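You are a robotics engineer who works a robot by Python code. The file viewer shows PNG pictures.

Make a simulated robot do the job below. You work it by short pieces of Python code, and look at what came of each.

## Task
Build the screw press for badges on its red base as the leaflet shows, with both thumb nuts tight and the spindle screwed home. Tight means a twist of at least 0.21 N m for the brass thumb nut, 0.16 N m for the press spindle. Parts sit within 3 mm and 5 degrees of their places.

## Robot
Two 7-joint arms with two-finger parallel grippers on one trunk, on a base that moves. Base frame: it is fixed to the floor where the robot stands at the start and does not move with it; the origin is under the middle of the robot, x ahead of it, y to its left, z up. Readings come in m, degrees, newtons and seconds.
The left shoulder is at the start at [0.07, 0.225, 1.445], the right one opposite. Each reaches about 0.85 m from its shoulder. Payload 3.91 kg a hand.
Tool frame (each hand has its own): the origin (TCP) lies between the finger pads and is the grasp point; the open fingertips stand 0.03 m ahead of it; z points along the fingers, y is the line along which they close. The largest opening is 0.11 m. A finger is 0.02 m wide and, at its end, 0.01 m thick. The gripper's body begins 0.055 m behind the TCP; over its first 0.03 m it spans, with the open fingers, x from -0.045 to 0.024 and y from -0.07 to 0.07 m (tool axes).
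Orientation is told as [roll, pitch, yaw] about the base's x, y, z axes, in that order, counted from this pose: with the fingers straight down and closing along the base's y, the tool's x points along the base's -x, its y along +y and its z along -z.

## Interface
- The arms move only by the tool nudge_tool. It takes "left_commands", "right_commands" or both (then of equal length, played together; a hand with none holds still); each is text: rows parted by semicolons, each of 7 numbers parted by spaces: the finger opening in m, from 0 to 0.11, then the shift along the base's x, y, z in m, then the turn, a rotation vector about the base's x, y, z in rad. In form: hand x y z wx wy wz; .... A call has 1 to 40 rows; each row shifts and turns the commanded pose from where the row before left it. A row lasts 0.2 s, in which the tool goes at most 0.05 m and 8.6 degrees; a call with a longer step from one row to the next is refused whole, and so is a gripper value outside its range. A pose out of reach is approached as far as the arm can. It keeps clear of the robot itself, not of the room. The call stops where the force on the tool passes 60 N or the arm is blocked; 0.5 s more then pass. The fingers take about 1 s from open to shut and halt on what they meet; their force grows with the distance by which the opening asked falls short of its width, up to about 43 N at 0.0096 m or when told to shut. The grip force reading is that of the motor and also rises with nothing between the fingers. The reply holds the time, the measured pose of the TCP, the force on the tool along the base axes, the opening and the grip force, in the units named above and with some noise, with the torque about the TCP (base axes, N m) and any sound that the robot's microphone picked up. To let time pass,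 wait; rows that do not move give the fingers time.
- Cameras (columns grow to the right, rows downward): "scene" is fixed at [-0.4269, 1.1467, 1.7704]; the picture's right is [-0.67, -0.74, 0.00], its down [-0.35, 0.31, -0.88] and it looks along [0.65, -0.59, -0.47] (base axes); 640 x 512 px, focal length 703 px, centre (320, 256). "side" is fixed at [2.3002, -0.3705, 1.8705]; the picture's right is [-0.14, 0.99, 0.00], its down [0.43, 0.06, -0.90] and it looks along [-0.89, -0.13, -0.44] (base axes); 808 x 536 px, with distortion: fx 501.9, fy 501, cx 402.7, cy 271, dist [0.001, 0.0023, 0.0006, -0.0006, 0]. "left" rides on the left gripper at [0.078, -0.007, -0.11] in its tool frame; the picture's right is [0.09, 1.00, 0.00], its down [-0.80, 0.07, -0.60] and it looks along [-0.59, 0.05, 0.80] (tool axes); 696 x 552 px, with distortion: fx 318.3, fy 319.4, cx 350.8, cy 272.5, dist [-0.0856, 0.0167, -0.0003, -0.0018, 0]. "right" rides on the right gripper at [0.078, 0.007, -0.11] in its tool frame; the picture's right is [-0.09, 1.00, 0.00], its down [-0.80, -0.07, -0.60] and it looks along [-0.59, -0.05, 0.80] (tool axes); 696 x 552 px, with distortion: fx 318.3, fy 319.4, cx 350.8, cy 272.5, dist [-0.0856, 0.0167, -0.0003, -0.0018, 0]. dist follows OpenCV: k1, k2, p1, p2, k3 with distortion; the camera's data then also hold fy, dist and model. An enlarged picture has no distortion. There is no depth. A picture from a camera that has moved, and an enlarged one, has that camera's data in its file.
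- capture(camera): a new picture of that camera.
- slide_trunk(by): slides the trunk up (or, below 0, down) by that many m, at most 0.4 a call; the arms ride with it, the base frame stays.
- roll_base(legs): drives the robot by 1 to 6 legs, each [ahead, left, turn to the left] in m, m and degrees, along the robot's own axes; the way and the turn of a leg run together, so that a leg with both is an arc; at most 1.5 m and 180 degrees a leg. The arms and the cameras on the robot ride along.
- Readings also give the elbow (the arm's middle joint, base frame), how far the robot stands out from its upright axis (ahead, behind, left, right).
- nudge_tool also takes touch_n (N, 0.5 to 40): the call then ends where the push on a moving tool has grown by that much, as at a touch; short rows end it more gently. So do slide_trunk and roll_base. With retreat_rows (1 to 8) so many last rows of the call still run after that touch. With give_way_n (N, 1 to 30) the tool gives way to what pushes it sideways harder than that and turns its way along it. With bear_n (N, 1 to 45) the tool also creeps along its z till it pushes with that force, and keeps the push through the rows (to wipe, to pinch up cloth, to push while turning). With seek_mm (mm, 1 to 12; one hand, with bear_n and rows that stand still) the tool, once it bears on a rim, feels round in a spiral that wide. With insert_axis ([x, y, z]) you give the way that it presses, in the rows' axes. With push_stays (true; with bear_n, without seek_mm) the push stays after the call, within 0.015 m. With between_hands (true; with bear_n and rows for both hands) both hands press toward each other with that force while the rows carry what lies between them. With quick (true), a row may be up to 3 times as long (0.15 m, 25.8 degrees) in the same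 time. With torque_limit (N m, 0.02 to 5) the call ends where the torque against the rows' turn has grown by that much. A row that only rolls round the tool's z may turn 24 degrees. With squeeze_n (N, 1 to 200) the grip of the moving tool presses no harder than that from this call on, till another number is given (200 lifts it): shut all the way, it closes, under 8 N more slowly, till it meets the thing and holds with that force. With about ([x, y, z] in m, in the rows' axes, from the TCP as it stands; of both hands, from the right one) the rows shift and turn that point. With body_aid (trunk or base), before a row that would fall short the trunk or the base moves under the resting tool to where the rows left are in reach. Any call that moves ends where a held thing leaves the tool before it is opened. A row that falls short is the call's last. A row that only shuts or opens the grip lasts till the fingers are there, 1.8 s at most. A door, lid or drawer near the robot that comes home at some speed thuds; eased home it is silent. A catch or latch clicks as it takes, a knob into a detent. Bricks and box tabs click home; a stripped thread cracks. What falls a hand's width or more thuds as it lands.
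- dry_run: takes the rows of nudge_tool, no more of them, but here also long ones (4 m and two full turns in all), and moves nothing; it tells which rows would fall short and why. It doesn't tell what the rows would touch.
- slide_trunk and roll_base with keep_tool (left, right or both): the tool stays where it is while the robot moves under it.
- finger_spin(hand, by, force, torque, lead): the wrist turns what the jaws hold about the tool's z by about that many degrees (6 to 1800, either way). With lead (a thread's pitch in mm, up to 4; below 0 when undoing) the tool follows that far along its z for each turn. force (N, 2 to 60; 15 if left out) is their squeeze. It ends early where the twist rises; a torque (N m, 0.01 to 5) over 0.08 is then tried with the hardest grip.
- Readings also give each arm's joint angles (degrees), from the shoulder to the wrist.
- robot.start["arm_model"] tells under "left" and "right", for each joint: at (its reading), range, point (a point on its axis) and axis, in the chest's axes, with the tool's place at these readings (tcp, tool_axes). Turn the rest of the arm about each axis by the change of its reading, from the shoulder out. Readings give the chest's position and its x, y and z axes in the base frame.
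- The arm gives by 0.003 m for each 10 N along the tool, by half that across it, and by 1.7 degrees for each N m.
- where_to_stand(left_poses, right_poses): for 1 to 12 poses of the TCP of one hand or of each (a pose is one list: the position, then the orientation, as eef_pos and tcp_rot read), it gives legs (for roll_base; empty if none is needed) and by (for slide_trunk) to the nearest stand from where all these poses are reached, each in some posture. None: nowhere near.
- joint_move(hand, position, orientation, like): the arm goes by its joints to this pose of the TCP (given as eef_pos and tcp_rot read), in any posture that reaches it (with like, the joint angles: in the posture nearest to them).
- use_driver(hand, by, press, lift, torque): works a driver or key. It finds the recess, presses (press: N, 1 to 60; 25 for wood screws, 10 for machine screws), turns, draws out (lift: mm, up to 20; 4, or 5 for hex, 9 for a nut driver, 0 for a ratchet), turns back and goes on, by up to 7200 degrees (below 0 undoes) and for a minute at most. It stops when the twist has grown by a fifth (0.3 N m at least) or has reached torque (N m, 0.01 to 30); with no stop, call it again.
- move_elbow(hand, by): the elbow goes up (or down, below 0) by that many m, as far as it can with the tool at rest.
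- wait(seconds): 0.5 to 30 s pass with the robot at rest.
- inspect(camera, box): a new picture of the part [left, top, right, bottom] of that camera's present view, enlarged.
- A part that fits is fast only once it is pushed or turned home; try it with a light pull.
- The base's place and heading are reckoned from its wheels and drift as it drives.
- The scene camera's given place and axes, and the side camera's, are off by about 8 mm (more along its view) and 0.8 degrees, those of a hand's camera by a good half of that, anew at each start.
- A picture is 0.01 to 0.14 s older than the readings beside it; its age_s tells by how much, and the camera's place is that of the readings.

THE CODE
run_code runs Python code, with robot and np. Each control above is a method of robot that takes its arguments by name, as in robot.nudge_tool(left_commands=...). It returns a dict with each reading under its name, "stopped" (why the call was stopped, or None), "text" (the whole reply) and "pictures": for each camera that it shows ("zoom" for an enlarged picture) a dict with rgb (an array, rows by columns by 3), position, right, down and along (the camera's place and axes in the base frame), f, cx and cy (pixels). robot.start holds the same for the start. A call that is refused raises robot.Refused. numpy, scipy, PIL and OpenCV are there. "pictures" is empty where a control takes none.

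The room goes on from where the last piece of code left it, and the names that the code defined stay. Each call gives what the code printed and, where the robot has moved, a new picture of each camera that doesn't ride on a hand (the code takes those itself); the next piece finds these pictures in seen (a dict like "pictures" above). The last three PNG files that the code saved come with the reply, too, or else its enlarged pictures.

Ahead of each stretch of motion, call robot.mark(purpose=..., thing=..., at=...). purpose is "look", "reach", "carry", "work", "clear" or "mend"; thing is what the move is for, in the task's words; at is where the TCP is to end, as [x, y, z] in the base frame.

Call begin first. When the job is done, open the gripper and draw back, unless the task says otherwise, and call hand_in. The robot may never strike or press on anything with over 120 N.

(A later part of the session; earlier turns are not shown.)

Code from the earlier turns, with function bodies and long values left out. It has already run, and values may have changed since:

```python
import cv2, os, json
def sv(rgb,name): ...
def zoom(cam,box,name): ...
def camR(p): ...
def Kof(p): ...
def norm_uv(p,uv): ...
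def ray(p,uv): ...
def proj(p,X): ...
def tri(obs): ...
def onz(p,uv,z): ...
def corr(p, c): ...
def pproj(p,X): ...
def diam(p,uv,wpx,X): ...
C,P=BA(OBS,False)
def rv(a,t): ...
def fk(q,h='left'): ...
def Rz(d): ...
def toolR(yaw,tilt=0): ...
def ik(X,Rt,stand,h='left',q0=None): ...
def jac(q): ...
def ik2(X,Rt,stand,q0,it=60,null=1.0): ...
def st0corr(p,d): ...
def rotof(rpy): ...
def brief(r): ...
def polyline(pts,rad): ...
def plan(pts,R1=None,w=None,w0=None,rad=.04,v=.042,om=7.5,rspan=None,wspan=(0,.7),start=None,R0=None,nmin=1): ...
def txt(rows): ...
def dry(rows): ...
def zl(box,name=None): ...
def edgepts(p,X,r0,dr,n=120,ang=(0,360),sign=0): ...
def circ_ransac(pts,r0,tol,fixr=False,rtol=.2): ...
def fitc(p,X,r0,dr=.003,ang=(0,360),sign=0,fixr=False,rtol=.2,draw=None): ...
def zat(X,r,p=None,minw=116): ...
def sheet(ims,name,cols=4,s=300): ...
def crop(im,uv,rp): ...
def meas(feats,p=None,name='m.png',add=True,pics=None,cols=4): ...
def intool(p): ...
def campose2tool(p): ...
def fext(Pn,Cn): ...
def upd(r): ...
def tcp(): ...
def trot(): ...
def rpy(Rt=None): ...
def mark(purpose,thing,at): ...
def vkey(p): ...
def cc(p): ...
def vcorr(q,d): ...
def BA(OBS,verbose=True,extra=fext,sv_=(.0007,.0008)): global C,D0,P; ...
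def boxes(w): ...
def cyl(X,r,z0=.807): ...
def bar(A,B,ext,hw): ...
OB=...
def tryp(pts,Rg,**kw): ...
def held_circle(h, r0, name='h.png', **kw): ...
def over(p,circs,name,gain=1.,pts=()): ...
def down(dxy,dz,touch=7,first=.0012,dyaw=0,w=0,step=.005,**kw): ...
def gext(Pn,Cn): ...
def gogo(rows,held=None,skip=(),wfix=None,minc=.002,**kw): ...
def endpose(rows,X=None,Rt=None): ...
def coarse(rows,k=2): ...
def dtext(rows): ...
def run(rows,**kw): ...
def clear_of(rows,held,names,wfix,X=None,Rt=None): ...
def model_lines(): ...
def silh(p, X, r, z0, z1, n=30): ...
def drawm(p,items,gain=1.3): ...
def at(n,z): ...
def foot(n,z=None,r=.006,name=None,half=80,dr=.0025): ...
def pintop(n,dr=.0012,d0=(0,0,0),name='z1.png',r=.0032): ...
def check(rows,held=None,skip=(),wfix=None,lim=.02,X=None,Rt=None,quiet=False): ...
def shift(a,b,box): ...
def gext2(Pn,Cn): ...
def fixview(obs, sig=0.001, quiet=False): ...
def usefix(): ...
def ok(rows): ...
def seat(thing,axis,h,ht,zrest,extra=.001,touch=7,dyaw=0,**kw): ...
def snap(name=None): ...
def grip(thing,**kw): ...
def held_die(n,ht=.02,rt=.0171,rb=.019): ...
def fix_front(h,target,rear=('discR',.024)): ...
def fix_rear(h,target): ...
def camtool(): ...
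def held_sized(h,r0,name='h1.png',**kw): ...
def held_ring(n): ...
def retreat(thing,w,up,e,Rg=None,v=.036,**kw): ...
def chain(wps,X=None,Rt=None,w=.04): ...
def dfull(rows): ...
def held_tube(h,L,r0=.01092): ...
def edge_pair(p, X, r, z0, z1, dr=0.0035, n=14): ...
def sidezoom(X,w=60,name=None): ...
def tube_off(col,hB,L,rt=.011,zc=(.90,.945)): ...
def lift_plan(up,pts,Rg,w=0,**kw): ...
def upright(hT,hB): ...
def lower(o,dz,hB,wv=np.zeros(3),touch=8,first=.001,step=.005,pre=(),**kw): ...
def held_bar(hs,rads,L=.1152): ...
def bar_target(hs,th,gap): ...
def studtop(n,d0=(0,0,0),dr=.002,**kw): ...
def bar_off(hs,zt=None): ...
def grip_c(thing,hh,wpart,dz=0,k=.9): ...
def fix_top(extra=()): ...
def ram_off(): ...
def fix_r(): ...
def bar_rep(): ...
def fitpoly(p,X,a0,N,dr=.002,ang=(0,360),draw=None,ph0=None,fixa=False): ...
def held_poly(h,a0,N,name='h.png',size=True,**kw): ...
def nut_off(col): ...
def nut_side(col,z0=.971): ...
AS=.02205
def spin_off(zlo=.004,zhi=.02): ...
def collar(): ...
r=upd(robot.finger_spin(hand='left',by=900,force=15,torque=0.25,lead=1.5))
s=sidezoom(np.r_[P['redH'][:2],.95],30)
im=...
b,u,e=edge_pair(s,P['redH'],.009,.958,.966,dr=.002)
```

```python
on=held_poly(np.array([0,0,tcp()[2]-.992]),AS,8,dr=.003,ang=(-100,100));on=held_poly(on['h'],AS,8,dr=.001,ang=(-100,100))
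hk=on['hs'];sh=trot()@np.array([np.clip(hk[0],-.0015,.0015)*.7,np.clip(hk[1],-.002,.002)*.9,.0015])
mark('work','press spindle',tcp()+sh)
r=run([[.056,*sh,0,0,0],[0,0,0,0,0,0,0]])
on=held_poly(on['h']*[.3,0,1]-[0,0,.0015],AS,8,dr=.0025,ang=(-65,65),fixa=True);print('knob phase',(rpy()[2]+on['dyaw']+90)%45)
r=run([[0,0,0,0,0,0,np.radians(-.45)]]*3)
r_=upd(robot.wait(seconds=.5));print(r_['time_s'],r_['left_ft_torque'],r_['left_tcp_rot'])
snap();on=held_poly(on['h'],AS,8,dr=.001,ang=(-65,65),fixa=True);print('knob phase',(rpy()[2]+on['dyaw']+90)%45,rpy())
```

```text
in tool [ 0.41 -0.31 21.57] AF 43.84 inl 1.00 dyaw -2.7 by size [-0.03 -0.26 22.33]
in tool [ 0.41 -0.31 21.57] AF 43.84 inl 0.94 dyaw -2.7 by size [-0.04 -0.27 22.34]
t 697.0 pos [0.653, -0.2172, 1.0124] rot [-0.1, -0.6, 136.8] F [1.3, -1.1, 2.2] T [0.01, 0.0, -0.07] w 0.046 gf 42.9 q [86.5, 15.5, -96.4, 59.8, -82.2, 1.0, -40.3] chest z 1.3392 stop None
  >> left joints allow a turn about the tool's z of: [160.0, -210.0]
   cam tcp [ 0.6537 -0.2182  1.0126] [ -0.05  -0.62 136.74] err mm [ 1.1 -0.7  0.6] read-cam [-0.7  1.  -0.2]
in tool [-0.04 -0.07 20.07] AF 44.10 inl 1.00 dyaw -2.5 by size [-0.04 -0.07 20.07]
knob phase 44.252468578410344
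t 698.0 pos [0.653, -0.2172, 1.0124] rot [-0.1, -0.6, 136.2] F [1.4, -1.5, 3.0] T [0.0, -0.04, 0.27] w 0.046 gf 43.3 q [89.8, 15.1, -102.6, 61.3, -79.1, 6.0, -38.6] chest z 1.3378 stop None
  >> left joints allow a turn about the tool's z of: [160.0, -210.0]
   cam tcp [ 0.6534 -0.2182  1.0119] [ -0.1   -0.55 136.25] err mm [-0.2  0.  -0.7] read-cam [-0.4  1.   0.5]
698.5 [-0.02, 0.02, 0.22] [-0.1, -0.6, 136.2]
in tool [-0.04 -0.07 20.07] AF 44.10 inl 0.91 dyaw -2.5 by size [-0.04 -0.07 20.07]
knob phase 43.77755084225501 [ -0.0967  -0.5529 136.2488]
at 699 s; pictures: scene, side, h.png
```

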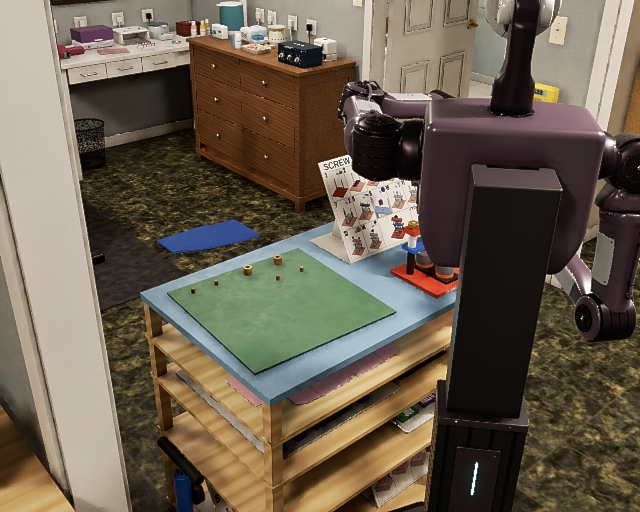

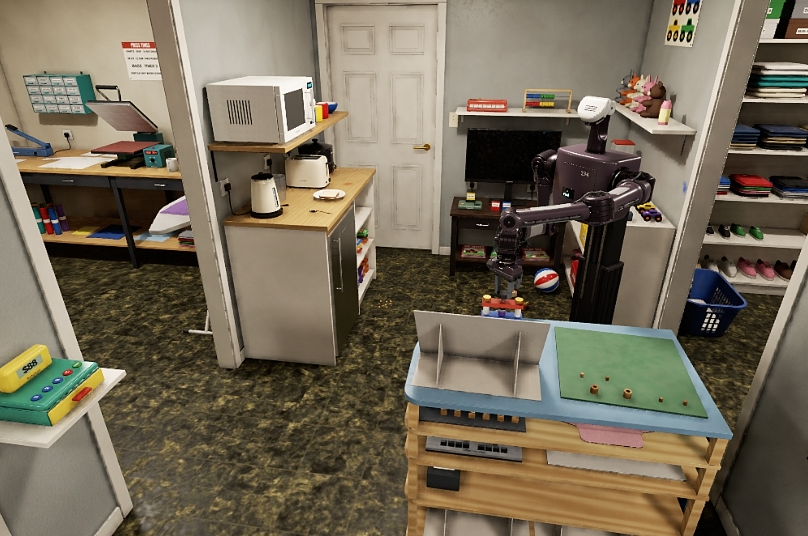

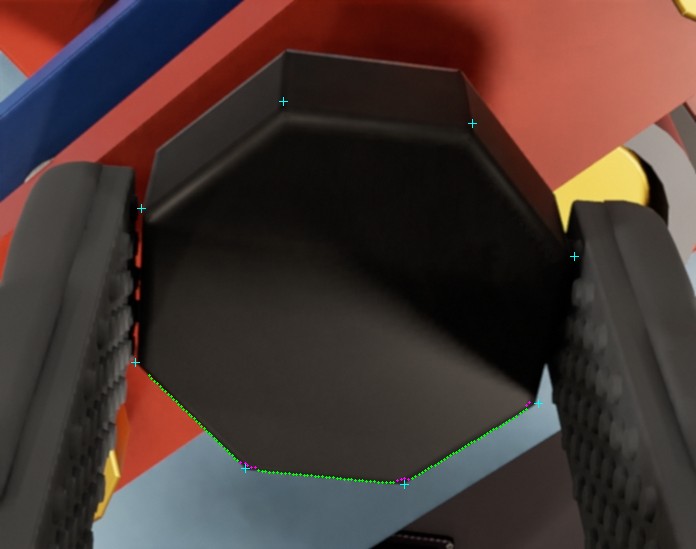

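```python
OB['spindle']=cyl(np.r_[P['redH'][:2],.992],.024,.978)
e=np.array([0.60,-0.165,1.11])
r=retreat('press spindle',.075,.04,e,trot(),skip=('spindle',))
s=sidezoom(np.r_[P['redH'][:2],.945],56,'z2.png')
zoom('scene',[375,200,481,298],'z3.png');
```

```text
8 rows; near: nutR/tip 17mm@0, nutL/tip 18mm@0
every row is in reach
t 701.2 pos [0.5985, -0.164, 1.1101] rot [-0.1, -0.7, 135.6] F [-0.1, 0.2, -0.5] T [-0.02, 0.0, -0.03] w 0.0749 gf 0.1 q [115.8, 21.9, -118.6, 93.3, -70.5, 23.0, -16.6] chest z 1.3367 stop None
  >> left joints allow a turn about the tool's z of: [170.0, -190.0]
   cam tcp [ 0.6003 -0.1646  1.1105] [ -0.13  -0.55 135.7 ] err mm [0.3 0.4 0.5] read-cam [-1.8  0.6 -0.4]
at 701 s; pictures: scene, side, l.png, z2.png, z3.png
```

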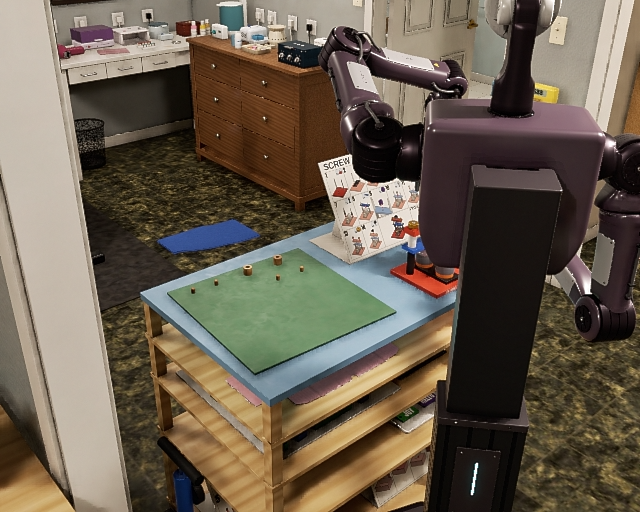

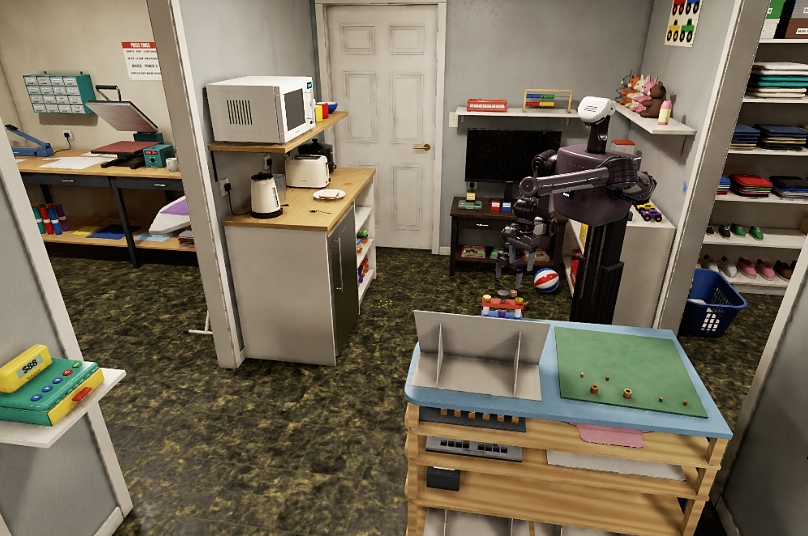

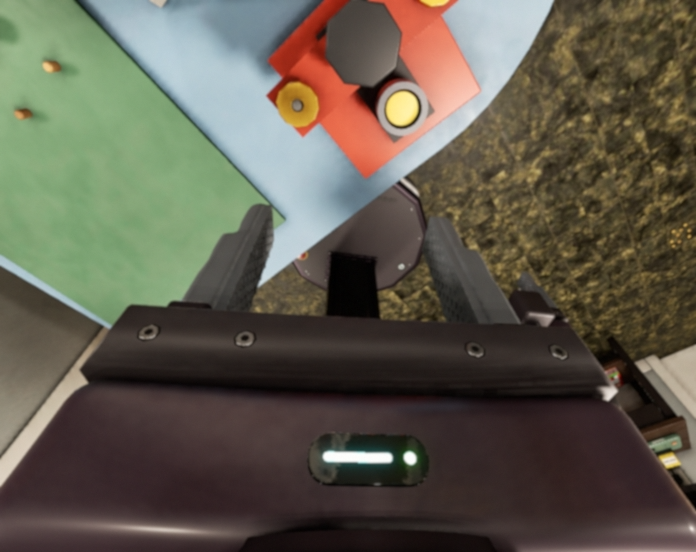

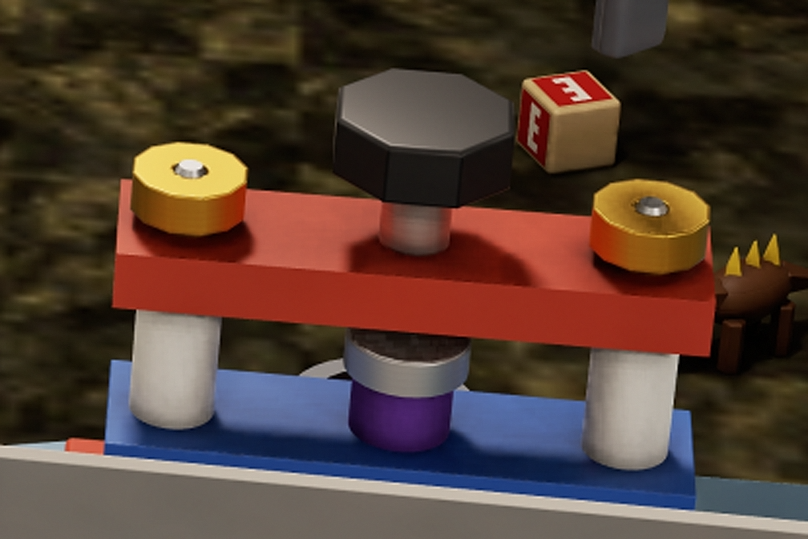

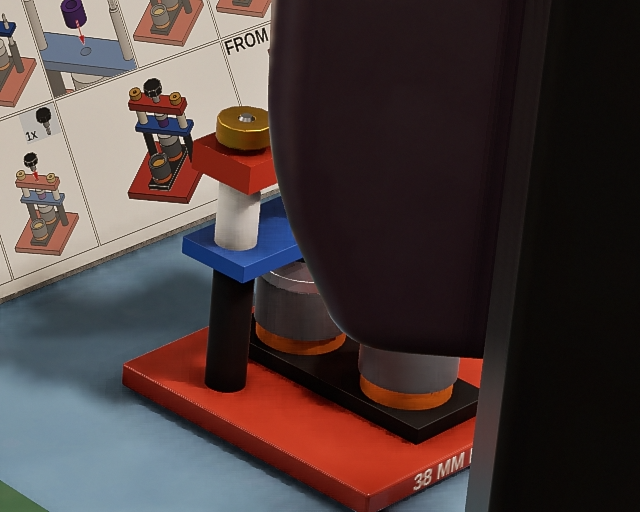

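```python
mm,sL=fix_top()
m=meas([('ringF',.02588),('dieF',.0185,dict(dr=.002))],add=False)
s=sidezoom(np.r_[P['redH'][:2],.945],56)
for nm,cx_,rr,z0,z1 in [('whL',P['colL'],.011,.903,.925),('whR',P['colR'],.011,.903,.925),('bush',P['ramT'],.013,.901,.908),('ram',P['ramT'],.016,.919,.925),('collar',P['redH'],.009,.957,.964)]:
    a,u,e_=edge_pair(s,cx_,rr,z0,z1,dr=.002);print(nm,'sideways off %.2f mm'%(a*1000))
collar()
zoom('scene',[315,150,425,265],'z3.png');
```

```text
ringF [ 0.5784 -0.2174  0.862 ] d [-1.8 -0.2] D 51.98 inl 0.97 n 120
stud colL [-1.04  0.07  0.  ] D 6.01 inl 0.98
view shift [ 1.1   0.08 -0.59] res [ 0.3  0.2 -0.9 -0.9] tcp [ 0.6014 -0.1645  1.1099]
ringF [ 0.5796 -0.2173  0.862 ] d [-0.55 -0.11] D 51.87 inl 0.97 n 120
dieF [ 0.5778 -0.2174  0.854 ] d [-1.39 -0.26] D 39.40 inl 1.00 n 120
whL sideways off 0.38 mm
whR sideways off -0.09 mm
bush sideways off 0.02 mm
ram sideways off 0.38 mm
collar sideways off 0.13 mm
collar foot [-1.33  0.15  0.  ] inl 0.40 gap 0.90 knob top 0.9921 ph 43.6 inl 0.54
at 701 s; pictures: m.png, z2.png, z3.png
```

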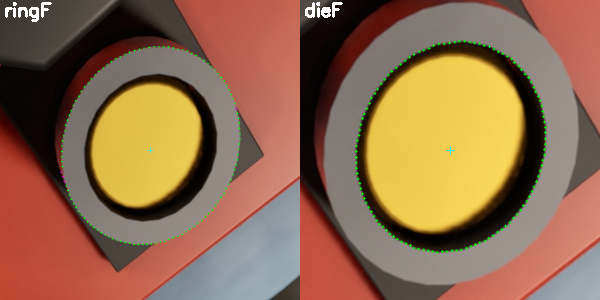

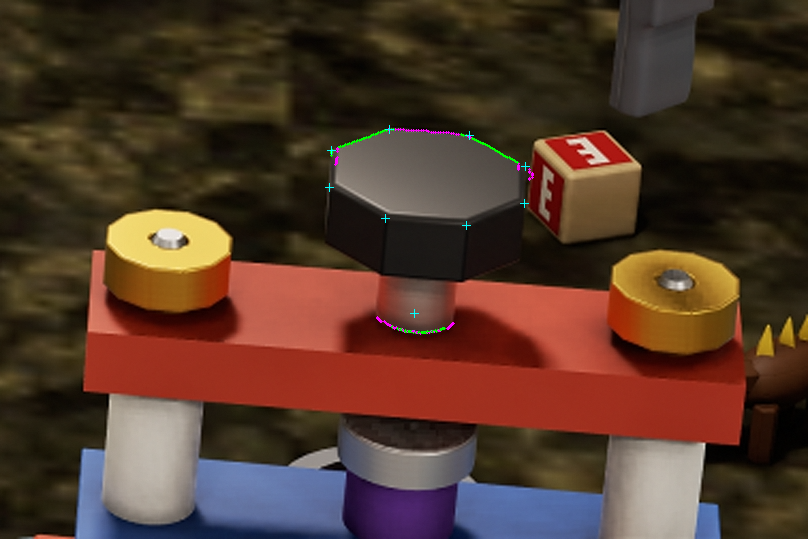

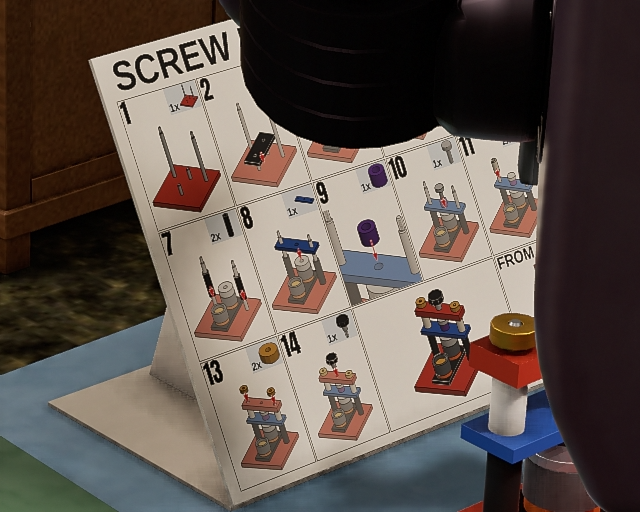

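Request:
hand_in()

```text
Handed in.
```

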